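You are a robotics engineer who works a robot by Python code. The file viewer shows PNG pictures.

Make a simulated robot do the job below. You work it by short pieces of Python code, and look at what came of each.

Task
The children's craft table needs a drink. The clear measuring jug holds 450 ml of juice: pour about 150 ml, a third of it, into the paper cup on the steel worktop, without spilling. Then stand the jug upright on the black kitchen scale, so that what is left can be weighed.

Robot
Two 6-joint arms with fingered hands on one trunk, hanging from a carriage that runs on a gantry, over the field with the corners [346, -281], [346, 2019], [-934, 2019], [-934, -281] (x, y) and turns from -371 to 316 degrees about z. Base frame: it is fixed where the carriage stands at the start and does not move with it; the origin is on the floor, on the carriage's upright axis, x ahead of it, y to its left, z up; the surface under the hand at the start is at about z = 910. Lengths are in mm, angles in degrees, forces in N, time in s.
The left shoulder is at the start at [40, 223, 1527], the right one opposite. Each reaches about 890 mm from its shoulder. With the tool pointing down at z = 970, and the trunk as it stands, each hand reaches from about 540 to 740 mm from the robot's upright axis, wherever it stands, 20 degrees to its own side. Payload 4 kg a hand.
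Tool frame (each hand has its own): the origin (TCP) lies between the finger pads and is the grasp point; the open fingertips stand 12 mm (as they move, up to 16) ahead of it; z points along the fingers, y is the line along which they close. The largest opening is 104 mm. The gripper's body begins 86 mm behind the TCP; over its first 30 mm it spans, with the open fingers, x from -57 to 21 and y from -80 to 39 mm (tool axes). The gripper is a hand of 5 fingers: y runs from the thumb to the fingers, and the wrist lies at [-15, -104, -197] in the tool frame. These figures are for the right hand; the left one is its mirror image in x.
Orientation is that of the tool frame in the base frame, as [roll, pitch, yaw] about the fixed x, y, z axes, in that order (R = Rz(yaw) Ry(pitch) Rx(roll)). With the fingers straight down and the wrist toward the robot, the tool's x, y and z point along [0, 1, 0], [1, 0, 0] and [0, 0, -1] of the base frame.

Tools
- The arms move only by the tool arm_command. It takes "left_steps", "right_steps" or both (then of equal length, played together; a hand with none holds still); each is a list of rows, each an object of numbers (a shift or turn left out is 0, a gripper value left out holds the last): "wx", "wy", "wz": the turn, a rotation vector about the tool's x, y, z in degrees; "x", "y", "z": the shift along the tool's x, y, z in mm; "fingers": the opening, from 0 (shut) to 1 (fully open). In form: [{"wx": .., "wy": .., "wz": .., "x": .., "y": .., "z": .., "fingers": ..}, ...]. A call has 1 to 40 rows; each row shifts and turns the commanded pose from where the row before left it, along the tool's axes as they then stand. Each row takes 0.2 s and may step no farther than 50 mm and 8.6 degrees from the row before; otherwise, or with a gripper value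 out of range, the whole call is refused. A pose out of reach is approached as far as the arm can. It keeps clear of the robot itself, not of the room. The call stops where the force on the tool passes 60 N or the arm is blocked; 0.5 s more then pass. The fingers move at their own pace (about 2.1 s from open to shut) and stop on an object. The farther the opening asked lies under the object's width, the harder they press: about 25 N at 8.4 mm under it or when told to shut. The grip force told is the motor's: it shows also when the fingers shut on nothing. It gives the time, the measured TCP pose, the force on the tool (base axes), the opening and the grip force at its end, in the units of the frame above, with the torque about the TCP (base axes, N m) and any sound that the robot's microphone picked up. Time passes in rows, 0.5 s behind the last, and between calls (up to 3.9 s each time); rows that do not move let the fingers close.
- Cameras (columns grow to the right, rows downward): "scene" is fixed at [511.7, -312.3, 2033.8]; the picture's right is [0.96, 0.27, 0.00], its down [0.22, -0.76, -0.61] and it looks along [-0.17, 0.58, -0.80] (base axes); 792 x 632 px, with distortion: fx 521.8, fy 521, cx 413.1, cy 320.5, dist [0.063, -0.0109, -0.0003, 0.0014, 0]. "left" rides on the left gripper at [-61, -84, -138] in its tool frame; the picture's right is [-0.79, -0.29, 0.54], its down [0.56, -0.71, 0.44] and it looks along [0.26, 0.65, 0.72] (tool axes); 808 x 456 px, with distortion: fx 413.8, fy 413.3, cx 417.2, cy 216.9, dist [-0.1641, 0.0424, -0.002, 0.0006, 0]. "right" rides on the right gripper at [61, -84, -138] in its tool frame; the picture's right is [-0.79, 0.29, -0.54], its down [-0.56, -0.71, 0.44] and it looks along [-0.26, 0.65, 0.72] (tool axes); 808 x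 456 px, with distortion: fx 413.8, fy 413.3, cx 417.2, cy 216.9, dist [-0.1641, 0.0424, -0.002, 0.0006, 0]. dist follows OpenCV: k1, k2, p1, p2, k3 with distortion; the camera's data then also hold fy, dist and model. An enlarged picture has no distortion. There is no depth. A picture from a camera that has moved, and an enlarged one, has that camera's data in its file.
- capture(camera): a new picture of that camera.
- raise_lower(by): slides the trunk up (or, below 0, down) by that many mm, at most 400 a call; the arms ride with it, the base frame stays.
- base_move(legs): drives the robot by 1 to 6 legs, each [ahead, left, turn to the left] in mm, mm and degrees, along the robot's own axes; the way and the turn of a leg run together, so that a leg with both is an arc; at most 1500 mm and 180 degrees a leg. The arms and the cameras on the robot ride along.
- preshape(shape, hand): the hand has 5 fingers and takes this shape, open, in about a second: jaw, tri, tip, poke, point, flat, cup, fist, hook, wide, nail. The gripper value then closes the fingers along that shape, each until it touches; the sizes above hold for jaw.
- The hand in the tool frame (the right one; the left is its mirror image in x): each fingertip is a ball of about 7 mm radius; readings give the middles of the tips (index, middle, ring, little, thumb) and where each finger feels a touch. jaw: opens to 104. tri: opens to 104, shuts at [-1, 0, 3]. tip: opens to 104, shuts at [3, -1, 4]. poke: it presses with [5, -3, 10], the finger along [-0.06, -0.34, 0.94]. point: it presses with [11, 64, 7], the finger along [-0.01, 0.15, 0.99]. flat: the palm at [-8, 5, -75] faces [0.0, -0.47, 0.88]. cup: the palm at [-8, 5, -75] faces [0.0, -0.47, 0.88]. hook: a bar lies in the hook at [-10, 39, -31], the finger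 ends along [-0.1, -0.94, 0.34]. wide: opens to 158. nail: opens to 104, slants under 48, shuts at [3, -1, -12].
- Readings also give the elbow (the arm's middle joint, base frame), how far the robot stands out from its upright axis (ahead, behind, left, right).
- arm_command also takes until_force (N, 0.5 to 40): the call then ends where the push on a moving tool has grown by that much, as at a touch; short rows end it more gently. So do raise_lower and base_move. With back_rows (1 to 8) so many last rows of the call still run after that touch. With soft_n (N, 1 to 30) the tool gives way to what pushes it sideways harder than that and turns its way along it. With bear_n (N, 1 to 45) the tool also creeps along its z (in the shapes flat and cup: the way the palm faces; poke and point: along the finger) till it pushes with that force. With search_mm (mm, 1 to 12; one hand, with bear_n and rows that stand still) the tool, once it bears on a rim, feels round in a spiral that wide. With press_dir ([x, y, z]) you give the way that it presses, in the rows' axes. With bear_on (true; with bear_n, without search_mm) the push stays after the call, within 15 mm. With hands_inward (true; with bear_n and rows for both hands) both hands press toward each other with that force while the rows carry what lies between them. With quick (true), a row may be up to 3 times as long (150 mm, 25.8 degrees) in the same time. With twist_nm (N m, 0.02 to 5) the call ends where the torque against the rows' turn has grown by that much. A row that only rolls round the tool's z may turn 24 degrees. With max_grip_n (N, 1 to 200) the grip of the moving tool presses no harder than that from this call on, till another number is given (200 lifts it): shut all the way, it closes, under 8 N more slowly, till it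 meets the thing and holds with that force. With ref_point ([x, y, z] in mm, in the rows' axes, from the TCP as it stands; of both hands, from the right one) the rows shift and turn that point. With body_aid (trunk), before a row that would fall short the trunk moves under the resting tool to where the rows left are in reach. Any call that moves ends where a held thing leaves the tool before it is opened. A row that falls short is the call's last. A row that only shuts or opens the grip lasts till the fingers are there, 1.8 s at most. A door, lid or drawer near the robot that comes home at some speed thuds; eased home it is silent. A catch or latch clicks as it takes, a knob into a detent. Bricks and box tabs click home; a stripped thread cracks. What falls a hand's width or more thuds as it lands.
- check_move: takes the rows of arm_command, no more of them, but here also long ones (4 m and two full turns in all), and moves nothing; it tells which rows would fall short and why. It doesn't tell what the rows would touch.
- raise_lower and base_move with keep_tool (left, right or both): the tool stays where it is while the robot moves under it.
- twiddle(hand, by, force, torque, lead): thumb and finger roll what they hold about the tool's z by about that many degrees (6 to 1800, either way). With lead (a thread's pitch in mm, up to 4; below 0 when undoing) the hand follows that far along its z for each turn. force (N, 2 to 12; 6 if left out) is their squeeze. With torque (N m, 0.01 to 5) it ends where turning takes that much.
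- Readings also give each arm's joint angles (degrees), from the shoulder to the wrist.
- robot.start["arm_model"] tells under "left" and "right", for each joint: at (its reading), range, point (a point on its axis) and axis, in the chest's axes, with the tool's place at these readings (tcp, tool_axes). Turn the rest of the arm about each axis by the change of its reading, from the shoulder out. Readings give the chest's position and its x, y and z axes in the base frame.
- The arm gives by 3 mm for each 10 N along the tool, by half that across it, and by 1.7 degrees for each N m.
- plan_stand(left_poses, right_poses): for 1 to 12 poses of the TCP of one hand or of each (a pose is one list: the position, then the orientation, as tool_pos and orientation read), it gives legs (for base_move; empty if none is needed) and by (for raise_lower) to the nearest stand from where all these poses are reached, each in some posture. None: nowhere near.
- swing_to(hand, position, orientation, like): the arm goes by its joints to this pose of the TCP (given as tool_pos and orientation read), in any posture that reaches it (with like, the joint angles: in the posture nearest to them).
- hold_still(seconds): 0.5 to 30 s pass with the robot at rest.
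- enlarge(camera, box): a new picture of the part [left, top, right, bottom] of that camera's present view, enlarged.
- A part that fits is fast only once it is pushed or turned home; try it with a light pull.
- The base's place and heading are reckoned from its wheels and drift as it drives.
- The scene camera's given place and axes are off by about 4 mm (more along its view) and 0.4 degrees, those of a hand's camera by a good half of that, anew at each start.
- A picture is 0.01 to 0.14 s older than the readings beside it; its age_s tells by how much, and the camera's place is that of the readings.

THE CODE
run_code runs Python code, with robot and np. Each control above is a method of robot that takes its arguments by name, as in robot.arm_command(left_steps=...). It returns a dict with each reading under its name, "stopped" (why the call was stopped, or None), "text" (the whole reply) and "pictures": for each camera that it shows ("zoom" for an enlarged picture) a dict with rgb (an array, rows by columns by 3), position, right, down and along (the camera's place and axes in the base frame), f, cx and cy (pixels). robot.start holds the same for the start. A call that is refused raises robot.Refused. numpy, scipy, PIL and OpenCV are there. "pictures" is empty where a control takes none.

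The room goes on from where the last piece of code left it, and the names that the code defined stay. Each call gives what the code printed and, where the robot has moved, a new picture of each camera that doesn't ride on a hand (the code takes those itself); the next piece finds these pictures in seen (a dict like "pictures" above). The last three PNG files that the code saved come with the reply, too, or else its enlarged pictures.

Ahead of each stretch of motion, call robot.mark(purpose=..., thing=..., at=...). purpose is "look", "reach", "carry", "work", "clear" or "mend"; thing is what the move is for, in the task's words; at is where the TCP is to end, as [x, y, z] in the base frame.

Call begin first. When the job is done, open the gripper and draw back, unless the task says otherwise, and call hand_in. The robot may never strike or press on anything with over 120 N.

Request:
begin()

```text
The code runs in /workdir/runs/start0.
clock: 0.0
left_tool_pos: [553.7, 282.7, 1312.0]
left_orientation: [-180.0, 0.1, 90.0]
left_ft_force: [0.3, 0.1, -0.4]
left_moment: [-0.02, 0.01, -0.03]
left_grip_width: 103.6
left_grip_force: 0.1
left_shape: jaw
left_fingertips: [[-10.4, 58.3, 2.5], [10.1, 59.4, 4.3], [30.6, 59.4, 0.0], [55.2, 55.1, -18.1], [-0.3, -59.5, 1.8]]
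left_joint angles: [34.7, 3.1, 0.0, 113.6, 3.4, -111.3, 1.4]
left_elbow: [262.0, 242.6, 1261.2]
right_tool_pos: [590.7, -196.7, 980.6]
right_orientation: [180.0, 0.0, 90.0]
right_ft_force: [0.9, -0.4, 1.1]
right_moment: [-0.01, -0.01, 0.03]
right_grip_width: 103.6
right_grip_force: 0.1
right_shape: jaw
right_fingertips: [[10.3, 58.3, 3.1], [-10.7, 58.6, 4.7], [-31.2, 59.0, 0.6], [-55.0, 55.1, -18.0], [0.5, -58.9, 1.6]]
right_joint angles: [18.3, -8.8, 0.0, 70.0, -10.7, -51.6, 3.8]
right_elbow: [177.5, -168.4, 1215.9]
trunk travel left (down, up): [-700.0, 100.0]
robot x, y, heading: [-0.6, -0.8, 0.1]
stands out: [667.0, 94.0, 346.0, 286.0]
chest position: [-0.0, -0.5, 1527.2]
chest axes: [[1.0, 0.0, 0.0], [0.0, 1.0, 0.0], [0.0, 0.0, 1.0]]
at 0 s; pictures: scene
```

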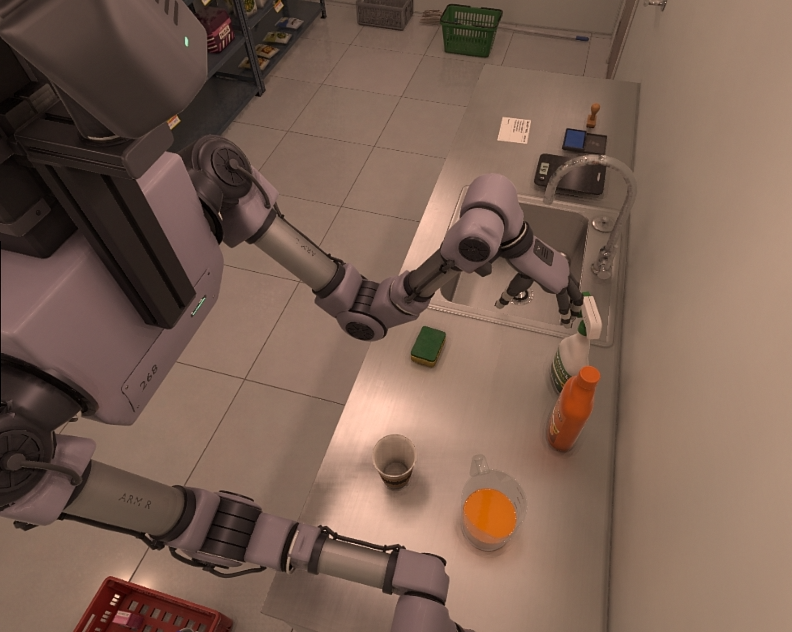

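```python
import numpy as np, cv2
from PIL import Image
print(robot.start.keys())
print(robot.start['arm_model'])
P=robot.start['pictures']['scene']
print({k:v for k,v in P.items() if k!='rgb'})
def save(p,name): Image.fromarray(p['rgb']).save(name)
z=robot.enlarge(camera='scene',box=[430,440,550,560]); Z1=z['pictures']['zoom']; save(Z1,'jug.png'); print({k:v for k,v in Z1.items() if k!='rgb'},Z1['rgb'].shape)
z=robot.enlarge(camera='scene',box=[340,410,450,510]); Z2=z['pictures']['zoom']; save(Z2,'cup.png')
z=robot.enlarge(camera='scene',box=[500,100,640,220]); Z3=z['pictures']['zoom']; save(Z3,'scale.png')
```

```text
dict_keys(['stopped', 'text', 'clock', 'left_tool_pos', 'left_orientation', 'left_ft_force', 'left_moment', 'left_grip_width', 'left_grip_force', 'left_shape', 'left_fingertips', 'left_joint angles', 'left_elbow', 'right_tool_pos', 'right_orientation', 'right_ft_force', 'right_moment', 'right_grip_width', 'right_grip_force', 'right_shape', 'right_fingertips', 'right_joint angles', 'right_elbow', 'trunk travel left (down, up)', 'robot x, y, heading', 'stands out', 'chest position', 'chest axes', 'pictures', 'arm_model'])
{'left': {'at': [34.69, 3.12, 0.0, 113.63, 3.43, -111.3, 1.4], 'range': [[-66.0, 170.0], [-23.0, 147.0], [0.0, 0.0], [2.0, 144.0], [-164.0, 164.0], [-115.0, 115.0], [-172.0, 172.0]], 'point': [[40.0, 152.4, 0.0], [40.0, 223.0, 0.0], [98.7, 228.6, -84.7], [260.5, 241.7, -265.3], [338.1, 241.1, -197.1], [449.8, 299.0, -17.6], [482.8, 299.0, -61.6]], 'axis': [[0.0, -1.0, 0.0], [0.8222, 0.0, 0.5691], [0.0, 0.0, 0.0], [0.0309, -0.9985, -0.0447], [-0.5255, 0.0218, -0.8505], [-0.0199, -0.9997, -0.0133], [-0.6016, 0.0014, 0.7988]], 'slides': [False, False, False, False, False, False, False], 'tcp': [554.1, 283.7, -214.9], 'tool_axes': [[0.0004, 1.0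, -0.0014], [1.0, -0.0004, -0.0003], [-0.0003, -0.0014, -1.0]]}, 'right': {'at': [18.31, -8.82, 0.0, 69.99, -10.69, -51.58, 3.84], 'range': [[-66.0, 170.0], [-23.0, 147.0], [0.0, 0.0], [2.0, 144.0], [-164.0, 164.0], [-115.0, 115.0], [-172.0, 172.0]], 'point': [[40.0, -152.3, 0.0], [40.0, -223.0, 0.0], [72.1, -207.2, -96.8], [175.6, -170.2, -313.3], [273.3, -160.6, -345.8], [486.3, -212.0, -348.7], [519.4, -212.0, -392.6]], 'axis': [[0.0, -1.0, 0.0], [-0.9493, 0.0, -0.3142], [0.0, 0.0, 0.0], [0.0482, -0.9882, -0.1456], [0.9983, 0.0525, -0.0258], [0.0535, -0.9978, 0.0403], [0.6019, 0.0, -0.7986]], 'slides': [False, False, False, False, False, False, False], 'tcp': [590.8, -197.0, -545.9], 'tool_axes': [[0.0, 1.0, 0.0], [1.0, 0.0, 0.0001], [0.0001, 0.0, -1.0]]}}
{'position': array([ 511.7, -312.3, 2033.8]), 'right': array([0.9619, 0.2736, 0.    ]), 'down': array([ 0.2175, -0.7648, -0.6065]), 'along': array([-0.1659,  0.5833, -0.7951]), 'f': 521.8, 'cx': 413.1, 'cy': 320.5, 'fy': 521.0, 'dist': array([ 0.063 , -0.0109, -0.0003,  0.0014,  0.    ]), 'model': 'radial', 'age_s': 0.038}
{'position': array([ 511.7, -312.3, 2033.8]), 'right': array([0.9619, 0.2736, 0.    ]), 'down': array([ 0.2175, -0.7648, -0.6065]), 'along': array([-0.1659,  0.5833, -0.7951]), 'f': 2790.5, 'cx': -11.4, 'cy': -635.0, 'age_s': 0.038} (632, 792, 3)
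at 0 s; pictures: jug.png, cup.png, scale.png
```

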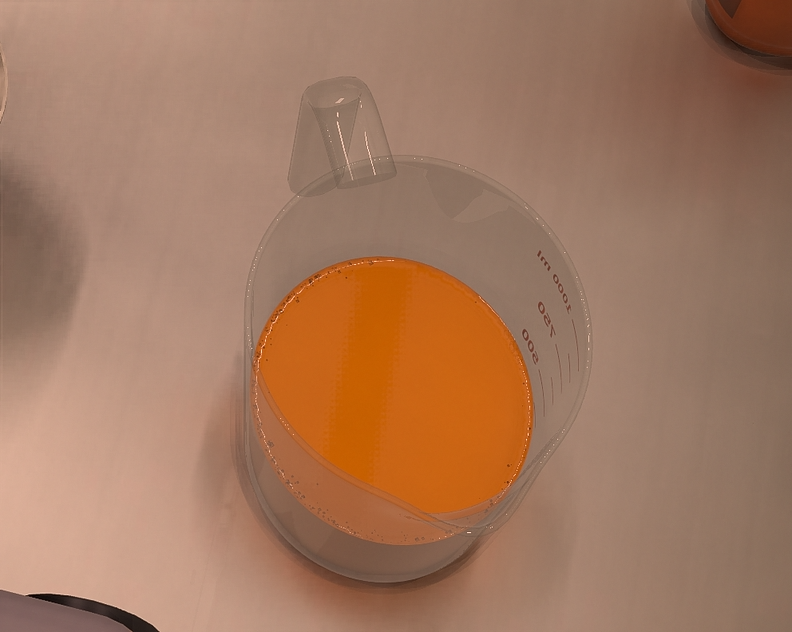

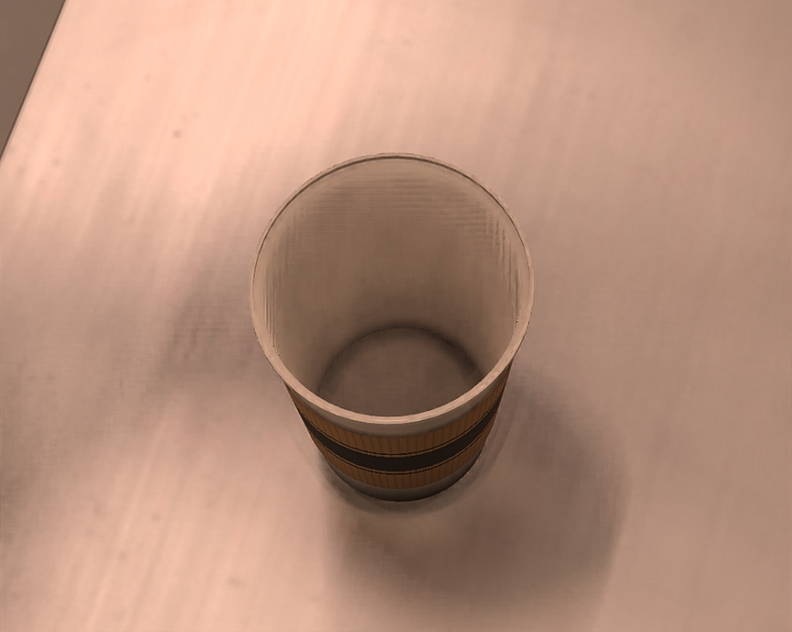

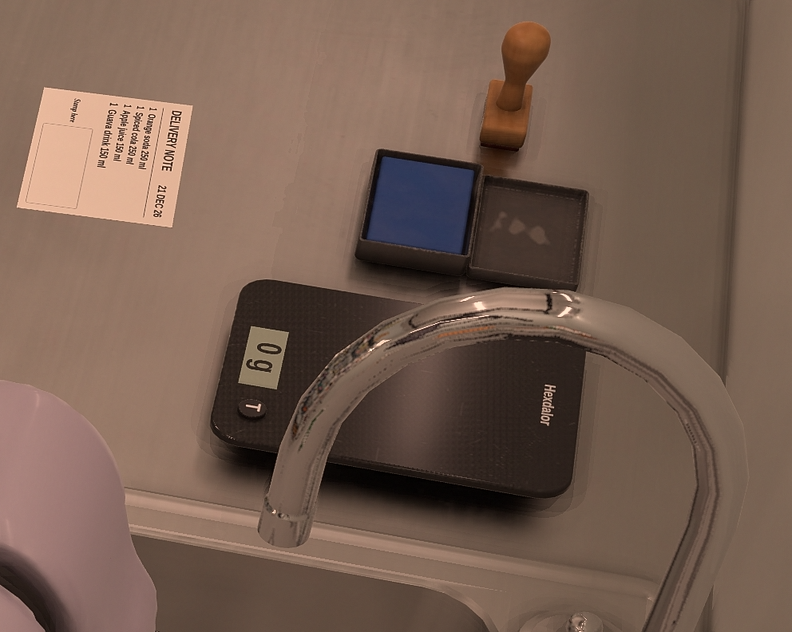

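```python
L0=robot.capture(camera='left')['pictures']['left']; save(L0,'l0.png')
R0=robot.capture(camera='right')['pictures']['right']; save(R0,'r0.png')
print({k:v for k,v in L0.items() if k!='rgb'});print({k:v for k,v in R0.items() if k!='rgb'})
```

```text
{'position': array([ 470.4,  221.5, 1449.6]), 'right': array([-0.2892, -0.7895, -0.5413]), 'down': array([-0.7059,  0.5578, -0.4364]), 'along': array([ 0.6465,  0.256 , -0.7187]), 'f': 413.8, 'cx': 417.2, 'cy': 216.9, 'fy': 413.3, 'dist': array([-0.1641,  0.0424, -0.002 ,  0.0006,  0.    ]), 'model': 'radial', 'age_s': 0.028}
{'position': array([ 509.3, -135.8, 1119.8]), 'right': array([ 0.2897, -0.7891,  0.5417]), 'down': array([-0.706 , -0.5583, -0.4357]), 'along': array([ 0.6462, -0.2561, -0.7188]), 'f': 413.8, 'cx': 417.2, 'cy': 216.9, 'fy': 413.3, 'dist': array([-0.1641,  0.0424, -0.002 ,  0.0006,  0.    ]), 'model': 'radial', 'age_s': 0.021}
at 0 s; pictures: l0.png, r0.png
```

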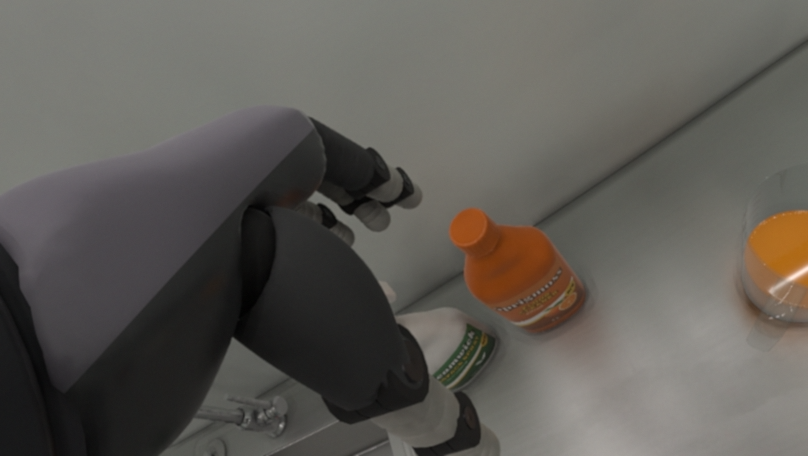

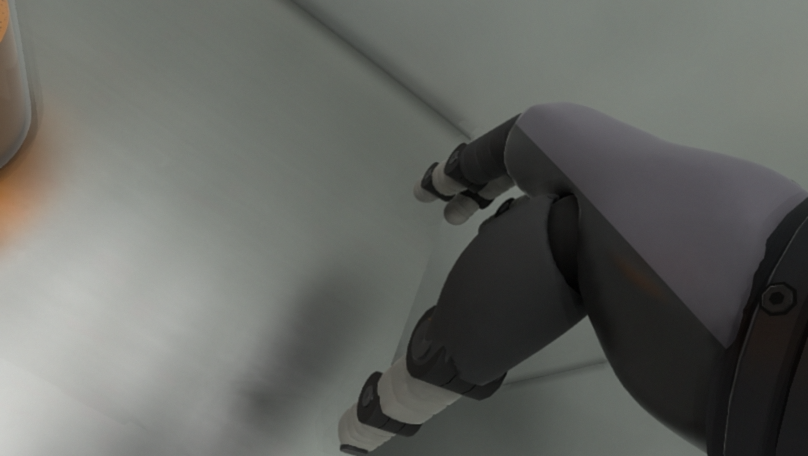

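```python
from scipy.optimize import least_squares
from scipy.spatial.transform import Rotation as Rot
np.set_printoptions(precision=1,suppress=True)
def ray(p,u,v):
    if 'dist' in p and p.get('dist') is not None:
        K=np.array([[p['f'],0,p['cx']],[0,p.get('fy',p['f']),p['cy']],[0,0,1]])
        x,y=cv2.undistortPointsIter(np.array([[[u,v]]],float),K,np.array(p['dist']),None,None,(3,100,1e-9))[0,0]
    else: x,y=(u-p['cx'])/p['f'],(v-p['cy'])/p['f']
    d=x*np.array(p['right'])+y*np.array(p['down'])+np.array(p['along']); return d/np.linalg.norm(d)
def onz(p,u,v,z):
    d=ray(p,u,v); o=np.array(p['position']); return o+d*(z-o[2])/d[2]
def proj(p,X):
    X=np.atleast_2d(X)-np.array(p['position'])
    c=np.stack([X@p['right'],X@p['down'],X@p['along']],1)
    if 'dist' in p and p.get('dist') is not None:
        K=np.array([[p['f'],0,p['cx']],[0,p.get('fy',p['f']),p['cy']],[0,0,1]])
        return cv2.projectPoints(c,np.zeros(3),np.zeros(3),K,np.array(p['dist']))[0][:,0]
    return np.stack([p['cx']+p['f']*c[:,0]/c[:,2],p['cy']+p['f']*c[:,1]/c[:,2]],1)
def fitc(pts):
    pts=np.array(pts)[:,:2]
    r=least_squares(lambda q:np.hypot(*(pts-q[:2]).T)-q[2],[*pts.mean(0),40]); return r.x,np.abs(r.fun).max()
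def circ(p,uv,z): return fitc([onz(p,u,v,z) for u,v in uv])
jrim=[(400,156),(330,172),(280,212),(250,270),(247,310),(470,172),(540,220),(580,280),(592,340),(582,400),(270,395)]
jliq=[(380,257),(320,272),(275,310),(254,365),(450,272),(500,318),(528,375),(532,420),(520,475),(480,522),(410,544),(340,530),(290,488)]
jbase=[(390,583),(340,574),(290,546),(440,574),(470,556),(262,512)]
crim=[(392,153),(251,287),(534,287),(392,424),(300,184),(490,190),(290,385),(500,378)]
cbase=[(400,501),(360,494),(440,491),(335,474),(470,467)]
for z in (910,915): print('jbase',z,circ(Z1,jbase,z))
for z in (950,960,970,980): print('jliq',z,circ(Z1,jliq,z))
for z in (1030,1045,1060,1075): print('jrim',z,circ(Z1,jrim,z))
print('cbase',circ(Z2,cbase,910))
for z in (1000,1015,1030,1045): print('crim',z,circ(Z2,crim,z))
for z in (925,935):
  print([onz(Z3,u,v,z) for u,v in [(243,277),(207,440),(568,497),(590,310),(260,358),(252,408)]])
z=robot.enlarge(camera='left',box=[660,150,808,370]); ZL=z['pictures']['zoom']; save(ZL,'a.png')
z=robot.enlarge(camera='right',box=[0,0,160,240]); ZR=z['pictures']['zoom']; save(ZR,'b.png')
z=robot.enlarge(camera='scene',box=[455,445,510,495]); Z4=z['pictures']['zoom']; save(Z4,'c.png')
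```

```text
jbase 910 (array([567.8,  47.4,  55.8]), np.float64(0.3682242540103644))
jbase 915 (array([567.5,  45.8,  55.5]), np.float64(0.3665859530810991))
jliq 950 (array([568.7,  49.6,  53.6]), np.float64(1.0385686969233845))
jliq 960 (array([568.2,  46.2,  53.1]), np.float64(1.0289860375807507))
jliq 970 (array([567.7,  42.9,  52.6]), np.float64(1.0194033772193904))
jliq 980 (array([567.1,  39.5,  52.1]), np.float64(1.0098207182824481))
jrim 1030 (array([568.5,  51.2,  61.4]), np.float64(0.9531490640671123))
jrim 1045 (array([567.6,  45.7,  60.5]), np.float64(0.9389059524149417))
jrim 1060 (array([566.8,  40.3,  59.6]), np.float64(0.9246628397163903))
jrim 1075 (array([565.9,  34.9,  58.7]), np.float64(0.9104197273439212))
cbase (array([357.5,  89.3,  30.5]), np.float64(0.35679855332034904))
crim 1000 (array([354.7,  97.6,  46.5]), np.float64(0.7903960333591016))
crim 1015 (array([357. ,  91.7,  45.8]), np.float64(0.7789277219480297))
crim 1030 (array([359.2,  85.7,  45.1]), np.float64(0.7674594101882377))
crim 1045 (array([361.5,  79.8,  44.5]), np.float64(0.7559910978279021))
[array([ 505.9, 1330.8,  925. ]), array([ 506.7, 1154.9,  925. ]), array([ 727.6, 1160.7,  925. ]), array([ 729.3, 1357. ,  925. ]), array([ 527.9, 1247. ,  925. ]), array([ 529.7, 1194.4,  925. ])]
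[array([ 506., 1316.,  935.]), array([ 506.8, 1141.7,  935. ]), array([ 725.7, 1147.4,  935. ]), array([ 727.4, 1342. ,  935. ]), array([ 527.8, 1232.9,  935. ]), array([ 529.5, 1180.8,  935. ])]
at 0 s; pictures: a.png, b.png, c.png
```

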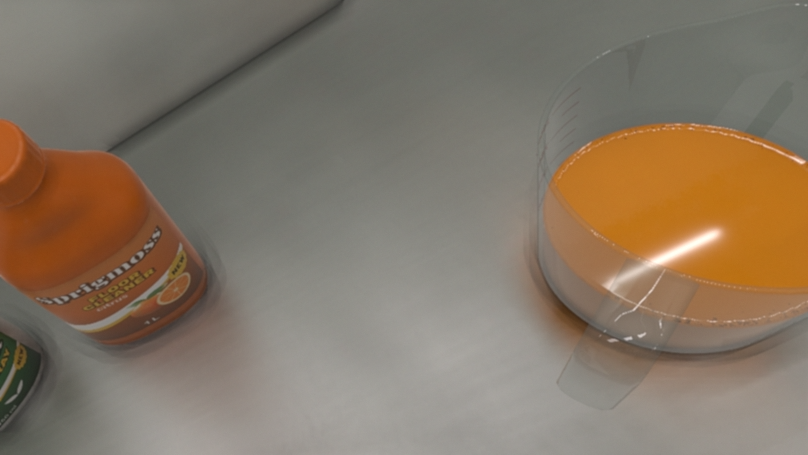

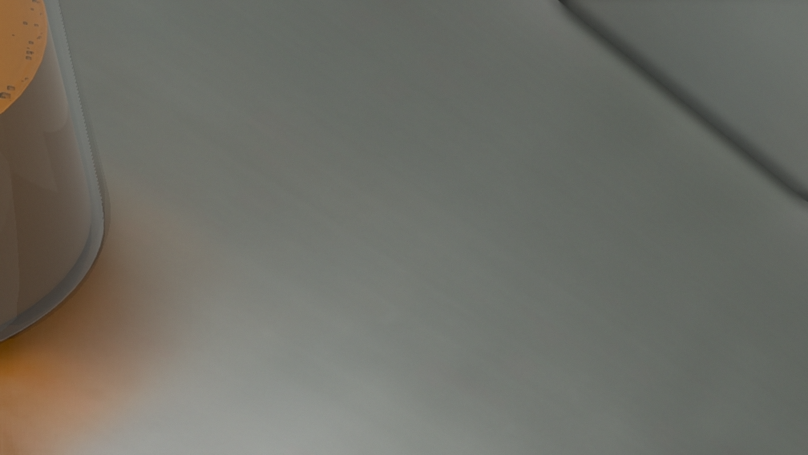

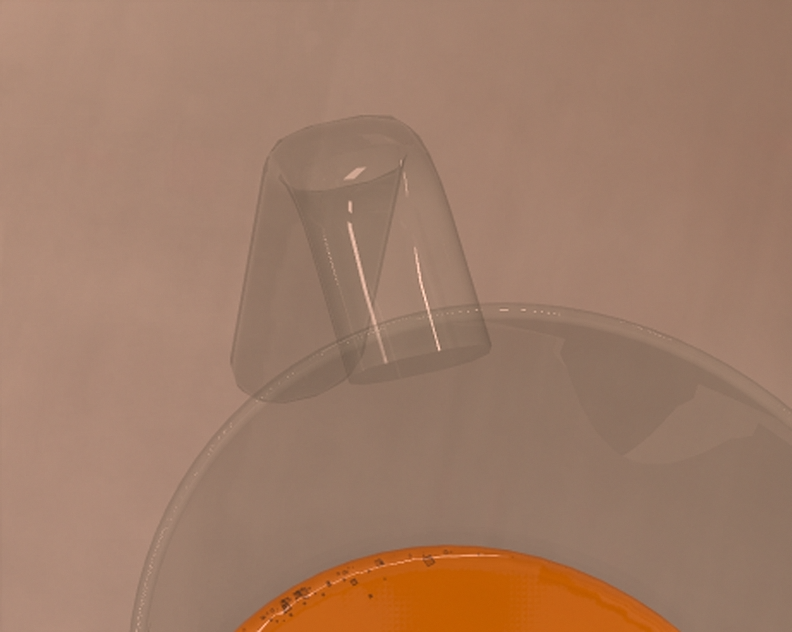

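```python
def tri(obs):
    A=np.zeros((3,3));b=np.zeros(3)
    for p,u,v in obs:
        d=ray(p,u,v);M=np.eye(3)-np.outer(d,d);A+=M;b+=M@np.array(p['position'])
    X=np.linalg.solve(A,b)
    return X,[round(float(np.linalg.norm(np.cross(X-p['position'],ray(p,u,v)))),1) for p,u,v in obs]
JC=np.array([567.7,47.0])
def pol(X): d=X[:2]-JC; return round(np.hypot(*d),1),round(np.degrees(np.arctan2(d[1],d[0])),1),round(X[2],1)
lliq=[(680,125),(600,139),(560,168),(545,205),(560,252),(610,293),(680,319),(740,324),(800,311),(760,139),(800,159)]
lbase=[(690,353),(620,338),(570,307),(541,265),(760,346),(800,331)]
lrim=[(540,125),(560,88),(610,52),(542,160),(575,215),(620,248),(700,279),(790,290)]
for z in (950,960,970): print('liq',z,circ(ZL,lliq,z),circ(Z1,jliq,z))
for z in (905,910,915): print('base',z,circ(ZL,lbase,z))
for z in (1030,1040,1050): print('rim',z,circ(ZL,lrim,z))
rliq=[(46,20),(40,60),(22,92),(2,112)]
rbase=[(104,225),(92,265),(60,302),(5,340)]
print([pol(onz(ZR,u,v,959)) for u,v in rliq]); print([pol(onz(ZR,u,v,910)) for u,v in rbase])
X,e=tri([(Z4,420,362),(ZL,655,270)]);print('root',X,e,pol(X))
X,e=tri([(Z4,295,378),(ZL,588,392)]);print('end',X,e,pol(X))
X,e=tri([(Z4,345,155),(ZL,620,350)]);print('knee',X,e,pol(X))
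for z in (1036,1042): print('spout',pol(onz(Z1,478,534,z)),pol(onz(Z1,490,532,z)),pol(onz(Z1,465,533,z)))
z=robot.enlarge(camera='scene',box=[470,505,530,555]); Z5=z['pictures']['zoom']; save(Z5,'a.png')
z=robot.enlarge(camera='left',box=[735,255,808,360]); ZL2=z['pictures']['zoom']; save(ZL2,'b.png')
print('tap base',onz(P,603,270,912),'table edge',onz(P,262,612,910),onz(P,485,66,910),'wall',onz(P,607,600,910),onz(P,640,85,910))
print('bottle',onz(P,562,440,910),'spray',onz(P,563,385,910),'sponge',onz(P,428,348,925))
for zz in (1100,1150,1200,1250,1300): print(zz,onz(P,549,202,zz),onz(P,595,159,zz))
```

```text
liq 950 (array([564.6,  25.8,  53.2]), np.float64(0.9226532309702336)) (array([568.7,  49.6,  53.6]), np.float64(1.0385686969233845))
liq 960 (array([562.8,  29.7,  52.2]), np.float64(0.904185393396908)) (array([568.2,  46.2,  53.1]), np.float64(1.0289860375807507))
liq 970 (array([560.9,  33.6,  51.1]), np.float64(0.8857175513085238)) (array([567.7,  42.9,  52.6]), np.float64(1.0194033772193904))
base 905 (array([562.7,  26.4,  55.8]), np.float64(0.7510936176031677))
base 910 (array([561.9,  28.2,  55.3]), np.float64(0.7441977877813031))
base 915 (array([561. ,  30. ,  54.8]), np.float64(0.7373019576951805))
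rim 1030 (array([565.9,  24. ,  61.6]), np.float64(0.7350685005362223))
rim 1040 (array([563.7,  28.7,  60.1]), np.float64(0.7175501829188988))
rim 1050 (array([561.4,  33.4,  58.6]), np.float64(0.70003186677895))
[(np.float64(59.9), np.float64(-37.8), np.float64(959.0)), (np.float64(58.5), np.float64(-49.5), np.float64(959.0)), (np.float64(57.5), np.float64(-59.5), np.float64(959.0)), (np.float64(56.8), np.float64(-66.1), np.float64(959.0))]
[(np.float64(60.4), np.float64(-54.4), np.float64(910.0)), (np.float64(61.4), np.float64(-66.8), np.float64(910.0)), (np.float64(61.5), np.float64(-78.6), np.float64(910.0)), (np.float64(61.4), np.float64(-91.6), np.float64(910.0))]
root [ 537.1   88.3 1051.5] [3.0, 3.0] (np.float64(51.4), np.float64(126.5), np.float64(1051.5))
end [519.4 118.4 957.3] [4.0, 4.0] (np.float64(86.2), np.float64(124.1), np.float64(957.3))
knee [ 518.8  118.4 1049.5] [3.8, 3.8] (np.float64(86.5), np.float64(124.4), np.float64(1049.5))
spout (np.float64(71.8), np.float64(-62.4), np.float64(1036.0)) (np.float64(72.2), np.float64(-59.0), np.float64(1036.0)) (np.float64(70.7), np.float64(-65.8), np.float64(1036.0))
spout (np.float64(73.2), np.float64(-63.4), np.float64(1042.0)) (np.float64(73.4), np.float64(-60.1), np.float64(1042.0)) (np.float64(72.2), np.float64(-66.7), np.float64(1042.0))
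tap base [754.9 837.5 912. ] table edge [ 192.8 -226.1  910. ] [ 198.5 1893.2  910. ] wall [811.  -27.7 910. ] [ 823.3 1897.8  910. ]
bottle [699.  273.9 910. ] spray [686.4 420.7 910. ] sponge [341.5 426.  925. ]
1100 [ 559.1  860.1 1100. ] [ 661.8 1083.  1100. ]
1150 [ 556.5  797.3 1150. ] [ 653.8 1008.3 1150. ]
1200 [ 554.   734.5 1200. ] [ 645.8  933.5 1200. ]
1250 [ 551.4  671.7 1250. ] [ 637.7  858.8 1250. ]
1300 [ 548.9  609.  1300. ] [ 629.7  784.1 1300. ]
at 0 s; pictures: a.png, b.png
```

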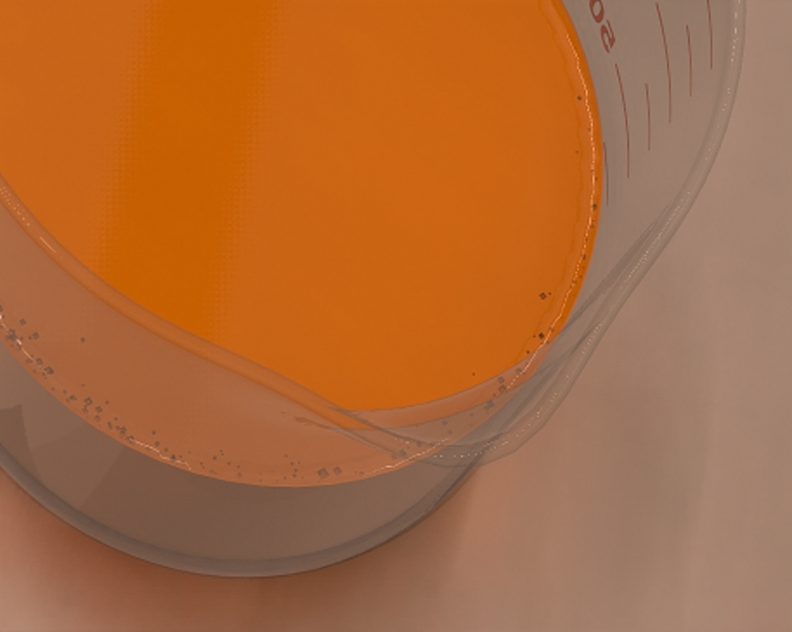

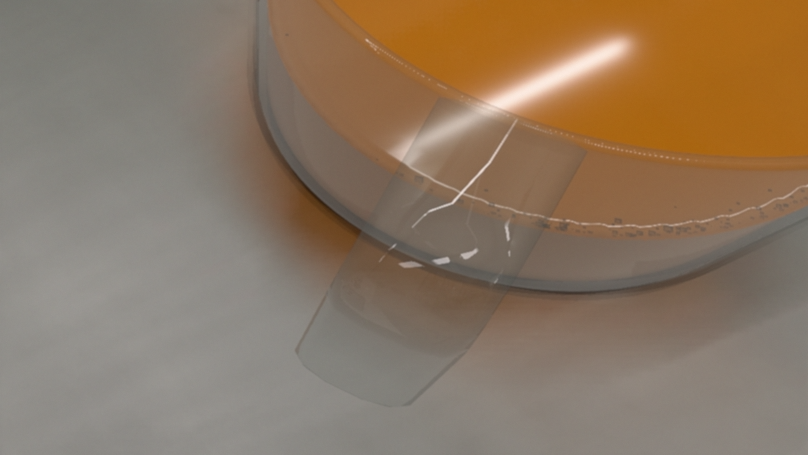

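```python
def pose(r,h): return np.array(r[h+'_tool_pos'],float),Rot.from_euler('xyz',r[h+'_orientation'],degrees=True).as_matrix()
S0=robot.start
pl,Rl=pose(S0,'left'); pr,Rr=pose(S0,'right')
tipsL=pl+np.array(S0['left_fingertips'])@Rl.T; tipsR=pr+np.array(S0['right_fingertips'])@Rr.T
def draw(p,pts,name,rad=None,lines=()):
    im=p['rgb'].copy()
    for X in pts:
        u,v=proj(p,X)[0]; r=3 if rad is None else p['f']*rad/((X-p['position'])@p['along'])
        cv2.circle(im,(int(round(u*16)),int(round(v*16))),int(r*16),(0,255,0),1,cv2.LINE_AA,4)
    for L in lines:
        cv2.polylines(im,[np.round(proj(p,L)*16).astype(np.int32)],False,(0,255,255),1,cv2.LINE_AA,4)
    Image.fromarray(im).save(name)
ZF=robot.enlarge(camera='scene',box=[485,255,595,340])['pictures']['zoom']; draw(ZF,tipsL,'a.png',7); print(proj(ZF,tipsL))
ZFL=robot.enlarge(camera='left',box=[290,140,470,270])['pictures']['zoom']; draw(ZFL,tipsL,'b.png',7); print(proj(ZFL,tipsL))
ZFR=robot.enlarge(camera='right',box=[300,140,540,456])['pictures']['zoom']; draw(ZFR,tipsR,'c.png',7); print(proj(ZFR,tipsR))
```

```text
[[561.1 542.9]
 [573.2 482.3]
 [586.1 406.9]
 [596.  280.2]
 [ 76.9 402.3]]
[[ 499.3  196.5]
 [ 397.   275.5]
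 [ 276.2  338.7]
 [  70.9  403.4]
 [ 757.  1112.5]]
[[408.9  83. ]
 [450.2 115.9]
 [497.8 140.2]
 [578.1 163.5]
 [305.8 443.1]]
at 0 s; pictures: a.png, b.png, c.png
```

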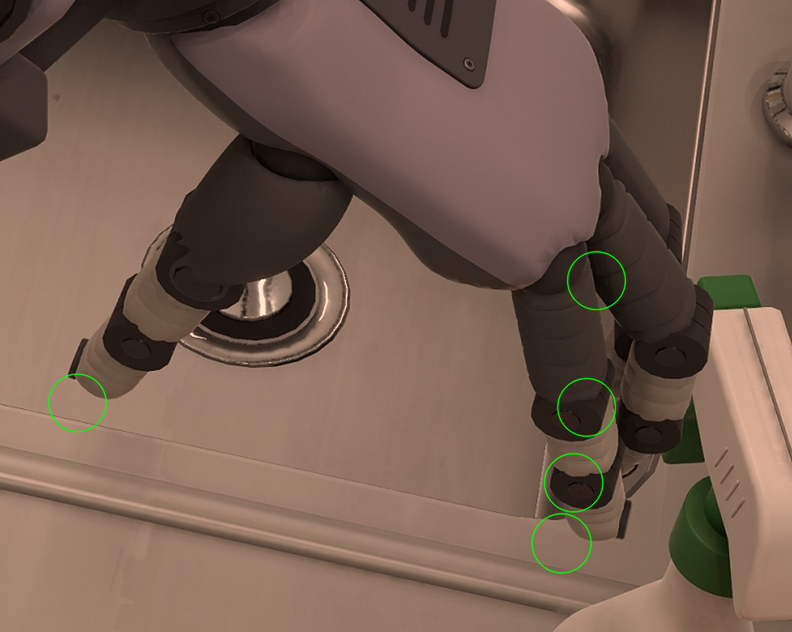

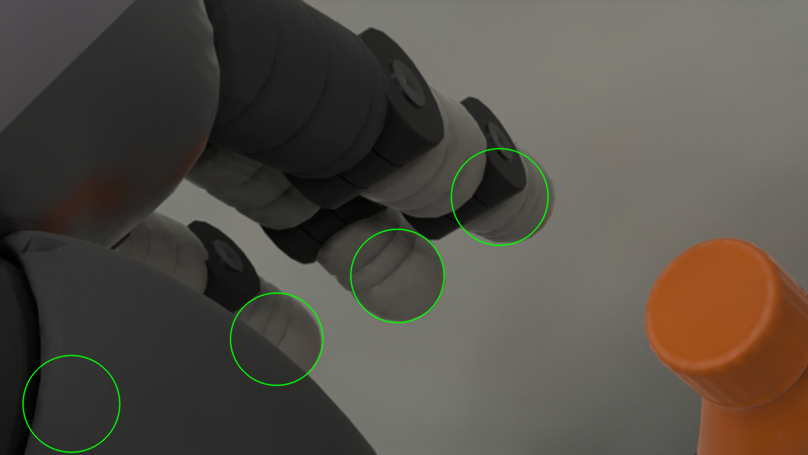

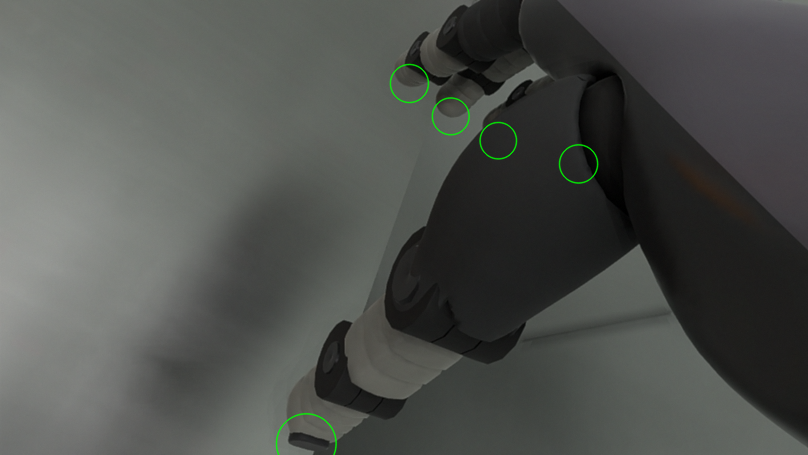

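```python
def corr(p,e):
    # e: shift (camera axes, mm) and turn (camera axes, deg)
    A=np.stack([p['right'],p['down'],p['along']],1)
    B=A@Rot.from_rotvec(np.radians(e[3:])).as_matrix()
    q=dict(p); q['position']=np.array(p['position'])+A@e[:3]; q['right'],q['down'],q['along']=B.T
    return q
def cres(p,uv,c,z,r): return [np.hypot(*(onz(p,u,v,z)[:2]-c))-r for u,v in uv]
def pres(p,X,u,v):
    d=(X-p['position'])@p['along']; return (proj(p,X)[0]-[u,v])*d/p['f']
def res(q):
    es,el,er=q[:6],q[6:12],q[12:18]
    c=q[18:20]; zt,rb,zl,rl,zr,rr=q[20:26]; cc=q[26:28]; crb,czr,crr=q[28:31]
    o=[]
    a,b,d=corr(Z1,es),corr(ZL,el),corr(ZR,er)
    o+=cres(a,jbase,c,zt+2,rb)+cres(b,lbase,c,zt+2,rb)+cres(d,rbase,c,zt+2,rb)
    o+=cres(a,jliq,c,zl,rl)+cres(b,lliq,c,zl,rl)+cres(d,rliq,c,zl,rl)
    o+=cres(a,jrim,c,zr,rr)+cres(b,lrim,c,zr,rr)
    a2=corr(Z2,es); o+=cres(a2,cbase,cc,zt,crb)+cres(a2,crim,cc,czr,crr)
    f=corr(ZF,es); o+=list(pres(f,tipsL[0],595,512))+list(pres(f,tipsL[4],104,371))
    f=corr(ZFL,el)
    for i,(u,v) in enumerate([(505,195),(398,274),(275,337)]): o+=list(pres(f,tipsL[i],u,v))
    f=corr(ZFR,er)
    for i,(u,v) in ((0,(412,68)),(1,(453,99)),(4,(317,415))): o+=list(pres(f,tipsR[i],u,v))
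    o+=list(es/[4,4,6,.4,.4,.4])+list(el/[2.3,2.3,3,.25,.25,.25])+list(er/[2.3,2.3,3,.25,.25,.25])+[(zt-910)/4]
    return np.array(o)
q0=np.r_[np.zeros(18),565,35,910,55,960,52,1042,60,357,80,30,1020,45]
F=least_squares(res,q0); q=F.x
with np.printoptions(precision=2): print(q[:6],q[6:12],q[12:18],q[18:26],q[26:],np.abs(F.fun).max(),sep='\n'); print(np.sqrt(np.diag(np.linalg.inv(F.jac.T@F.jac)))[18:])
ES,EL,ER=q[:6],q[6:12],q[12:18]; JC=q[18:20].copy(); CC=q[26:28].copy()
a,b=corr(Z4,ES),corr(ZL2,EL)
for nm,o in (('root',[(a,420,362),(b,510,122)]),('end',[(a,295,385),(b,352,385)]),('knee',[(a,345,120),(b,420,310)])):
    X,e=tri(o);print(nm,X,e,pol(X))
a=corr(Z5,ES)
for z in (q[24]-6,q[24]): print('spout',[pol(onz(a,u,v,z)) for u,v in [(450,462),(485,463),(510,453),(530,435)]])
```

```text
[-1.94  1.75  2.92 -0.39 -0.28  0.03]
[-0.09  0.47  0.61  0.07 -0.16 -0.  ]
[-1.61  5.03 -1.86 -0.18  0.02  0.01]
[ 562.13   33.62  913.97   53.73  967.14   52.02 1050.61   59.7 ]
[ 353.83   77.43   30.75 1023.92   45.08]
2.1862317641104334
[1.23 1.31 2.59 0.68 2.27 0.25 2.07 0.32 1.8  3.39 2.67 8.1  0.52]
root [ 535.5   83.6 1039.5] [0.4, 0.4] (np.float64(56.6), np.float64(118.1), np.float64(1039.5))
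end [517.7 117.5 929.9] [0.6, 0.6] (np.float64(94.9), np.float64(117.9), np.float64(929.9))
knee [ 515.2  119.9 1035.7] [1.0, 1.0] (np.float64(98.3), np.float64(118.6), np.float64(1035.7))
spout [(np.float64(69.8), np.float64(-64.4), np.float64(1044.6)), (np.float64(70.9), np.float64(-60.6), np.float64(1044.6)), (np.float64(70.5), np.float64(-57.5), np.float64(1044.6)), (np.float64(69.2), np.float64(-54.5), np.float64(1044.6))]
spout [(np.float64(71.1), np.float64(-65.4), np.float64(1050.6)), (np.float64(72.1), np.float64(-61.6), np.float64(1050.6)), (np.float64(71.7), np.float64(-58.6), np.float64(1050.6)), (np.float64(70.3), np.float64(-55.7), np.float64(1050.6))]
at 0 s; pictures: none, as the robot has not moved
```

```python
f=corr(ZF,ES)
def ontool(p,u,v,pos,R,x):
    o=R.T@(p['position']-pos); d=R.T@ray(p,u,v); return o+d*(x-o[0])/d[0]
for nm,u,v,x in [('t tip',104,371,0),('t dip',138,350,-8),('t pip',197,278,-11),('t base',290,160,-14),
                 ('i tip',595,512,-10),('i dip',580,490,-17),('i pip',568,418,-19),('i mcp',552,280,-20),('m dip',648,433,2),('m pip',671,352,0)]:
    print(nm,ontool(f,u,v,pl,Rl,x))
ZH=robot.enlarge(camera='scene',box=[430,165,610,335])['pictures']['zoom']; save(ZH,'a.png')
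ZH2=robot.enlarge(camera='scene',box=[170,470,490,632])['pictures']['zoom']; save(ZH2,'b.png')
```

```text
t tip [  0.  -59.9   3.2]
t dip [ -8.  -52.9 -16.8]
t pip [-11.  -43.2 -49.7]
t base [-14.  -29.4 -97.4]
i tip [-10.   59.    3.7]
i dip [-17.   52.8 -11.6]
i pip [-19.   44.4 -38.2]
i mcp [-20.   31.  -83.3]
m dip [  2.   65.9 -14.2]
m pip [  0.   63.7 -45.8]
at 0 s; pictures: a.png, b.png
```

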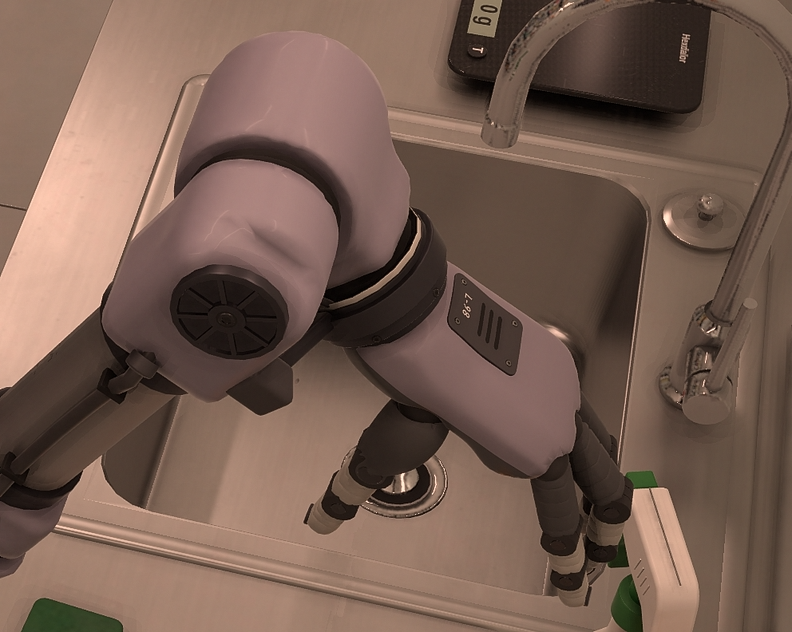

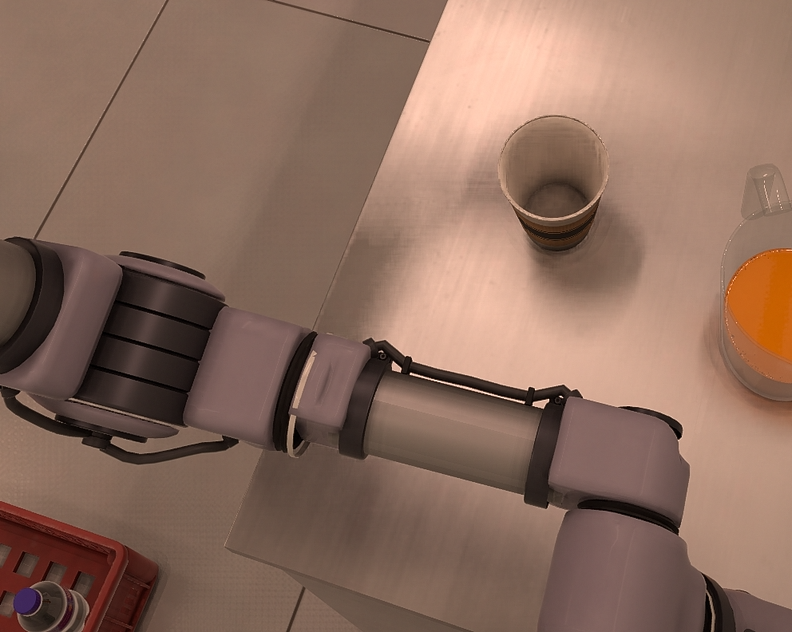

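```python
AM=S0['arm_model']
def fk(h,j,chest=np.array([0,-0.5,1527.2]),Rc=np.eye(3)):
    m=AM[h]; R=np.eye(3); t=np.zeros(3); pts=[];axs=[]
    for i in range(7):
        p=np.array(m['point'][i]); a=np.array(m['axis'][i])
        pts.append(chest+Rc@(R@p+t)); axs.append(Rc@R@a)
        if np.linalg.norm(a)>0:
            Ri=Rot.from_rotvec(a/np.linalg.norm(a)*np.radians(j[i]-m['at'][i])).as_matrix()
            t=t+R@(p-Ri@p); R=R@Ri
    T=np.array(m['tool_axes']).T; T=Rot.from_matrix(T).as_matrix()
    return chest+Rc@(R@np.array(m['tcp'])+t),Rc@R@T,np.array(pts),np.array(axs)
def ik(h,p,R,j0,**k):
    idx=[0,1,3,4,5,6]
    def f(x):
        j=np.zeros(7); j[idx]=x; a,B,_,_=fk(h,j,**k)
        return np.r_[a-p,200*Rot.from_matrix(B@R.T).as_rotvec()]
    r=least_squares(f,np.array(j0,float)[idx]); j=np.zeros(7); j[idx]=r.x; return j,np.abs(r.fun).max()
def az(a): return np.array([np.cos(np.radians(a)),np.sin(np.radians(a)),0])
UP=np.array([0,0,1.])
def rot(ax,deg): return Rot.from_rotvec(np.array(ax)/np.linalg.norm(ax)*np.radians(deg)).as_matrix()
def side(phi,pitch=0,roll=0):
    z=az(phi); x=UP; y=np.cross(z,x); R=np.stack([x,y,z],1)
    return R@rot([0,1,0],-pitch)@rot([0,0,1],roll)   # pitch: fingers down; roll: finger side down
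def interp(p0,R0,p1,R1,s):
    return p0+(p1-p0)*s, Rot.from_rotvec(Rot.from_matrix(R1@R0.T).as_rotvec()*s).as_matrix()@R0
def track(poses,j,show=1,**k):
    out=[]
    for i,(p,R) in enumerate(poses):
        j,e=ik('right',p,R,j,**k); _,_,pts,ax=fk('right',j,**k); out.append(j)
        if i%show==0 or i==len(poses)-1: print(i,p,'j',j[[0,1,3,4,5,6]],'e%.1f'%e,'wr',pts[5],'blk',pts[5]-58*ax[5],'el',pts[3])
    return out
JR0=np.array(S0['right_joint angles'])
for phi in (52,):
    Rg=side(phi,8,2); pg=np.r_[JC,985]-8*az(phi)
    print(Rg.round(2).tolist())
    pp=pg-110*az(phi)+[0,0,12]
    poses=[interp(pr,Rr,pp,Rg,s) for s in np.linspace(0,1,9)]+[interp(pp,Rg,pg,Rg,s) for s in (.5,1)]
    J=track(poses,JR0)
```

```text
[[0.11, 0.78, 0.61], [0.09, -0.62, 0.78], [0.99, -0.03, -0.14]]
0 [ 590.7 -196.7  980.6] j [ 18.3  -8.9  69.8 -10.8 -51.4   3.9] e0.0 wr [ 486.2 -211.7 1177.8] blk [ 483.1 -153.8 1175.4] el [ 175.6 -170.2 1214. ]
1 [ 578.  -179.5  982.6] j [ 13.7  -8.5  76.3  -3.2 -49.5   7.6] e0.0 wr [ 460.8 -219.9 1168.8] blk [ 458.7 -162.1 1173.9] el [ 150.  -172.8 1203.7]
2 [ 565.4 -162.4  984.7] j [  9.1  -8.2  81.2   4.2 -45.8  11.5] e0.0 wr [ 434.4 -224.7 1154.9] blk [ 433.  -168.1 1167.3] el [ 124.  -174.6 1195.7]
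3 [ 552.7 -145.2  986.8] j [  4.7  -8.1  84.8  11.6 -40.7  14.9] e0.0 wr [ 407.6 -225.4 1136.8] blk [ 407.  -170.8 1156.4] el [  98.4 -174.8 1190.2]
4 [ 540.1 -128.   988.8] j [  0.7  -8.4  87.   19.8 -34.5  16.7] e0.0 wr [ 380.9 -221.3 1115.2] blk [ 381.6 -170.2 1142.6] el [  74.3 -173.1 1187.2]
5 [ 527.4 -110.9  990.9] j [ -3.   -9.   88.1  30.1 -27.8  15.9] e0.0 wr [ 354.8 -211.9 1091. ] blk [ 357.7 -166.9 1127.4] el [  52.7 -169.7 1186.2]
6 [514.8 -93.7 992.9] j [ -6.   -9.4  88.4  45.1 -21.5  10.2] e0.0 wr [ 330.  -196.9 1065.2] blk [ 336.1 -163.2 1112.1] el [  34.5 -167.1 1186.4]
7 [502.1 -76.5 995. ] j [ -8.4  -8.8  87.6  70.3 -16.6  -4.7] e0.0 wr [ 306.8 -176.2 1038.9] blk [ 317.3 -165.2 1094.9] el [  20.3 -170.9 1186.3]
8 [489.5 -59.4 997. ] j [ -9.   -5.2  81.5 119.2 -16.7 -40.9] e0.0 wr [ 285.6 -149.9 1013.2] blk [ 300.4 -182.7 1058.7] el [  16.2 -192.2 1184. ]
9 [523.3 -16.  991. ] j [ -1.5  -8.4  69.7 130.7 -17.9 -55.9] e0.0 wr [ 319.5 -106.6 1007.2] blk [ 335.6 -150.  1042.1] el [  61.2 -173.2 1186.1]
10 [557.2  27.3 985. ] j [  8.6 -10.5  50.9 150.  -23.2 -77.6] e0.0 wr [ 353.3  -63.2 1001.2] blk [ 369.4 -116.7 1016.8] el [ 120.4 -160.8 1197.2]
at 0 s; pictures: none, as the robot has not moved
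```

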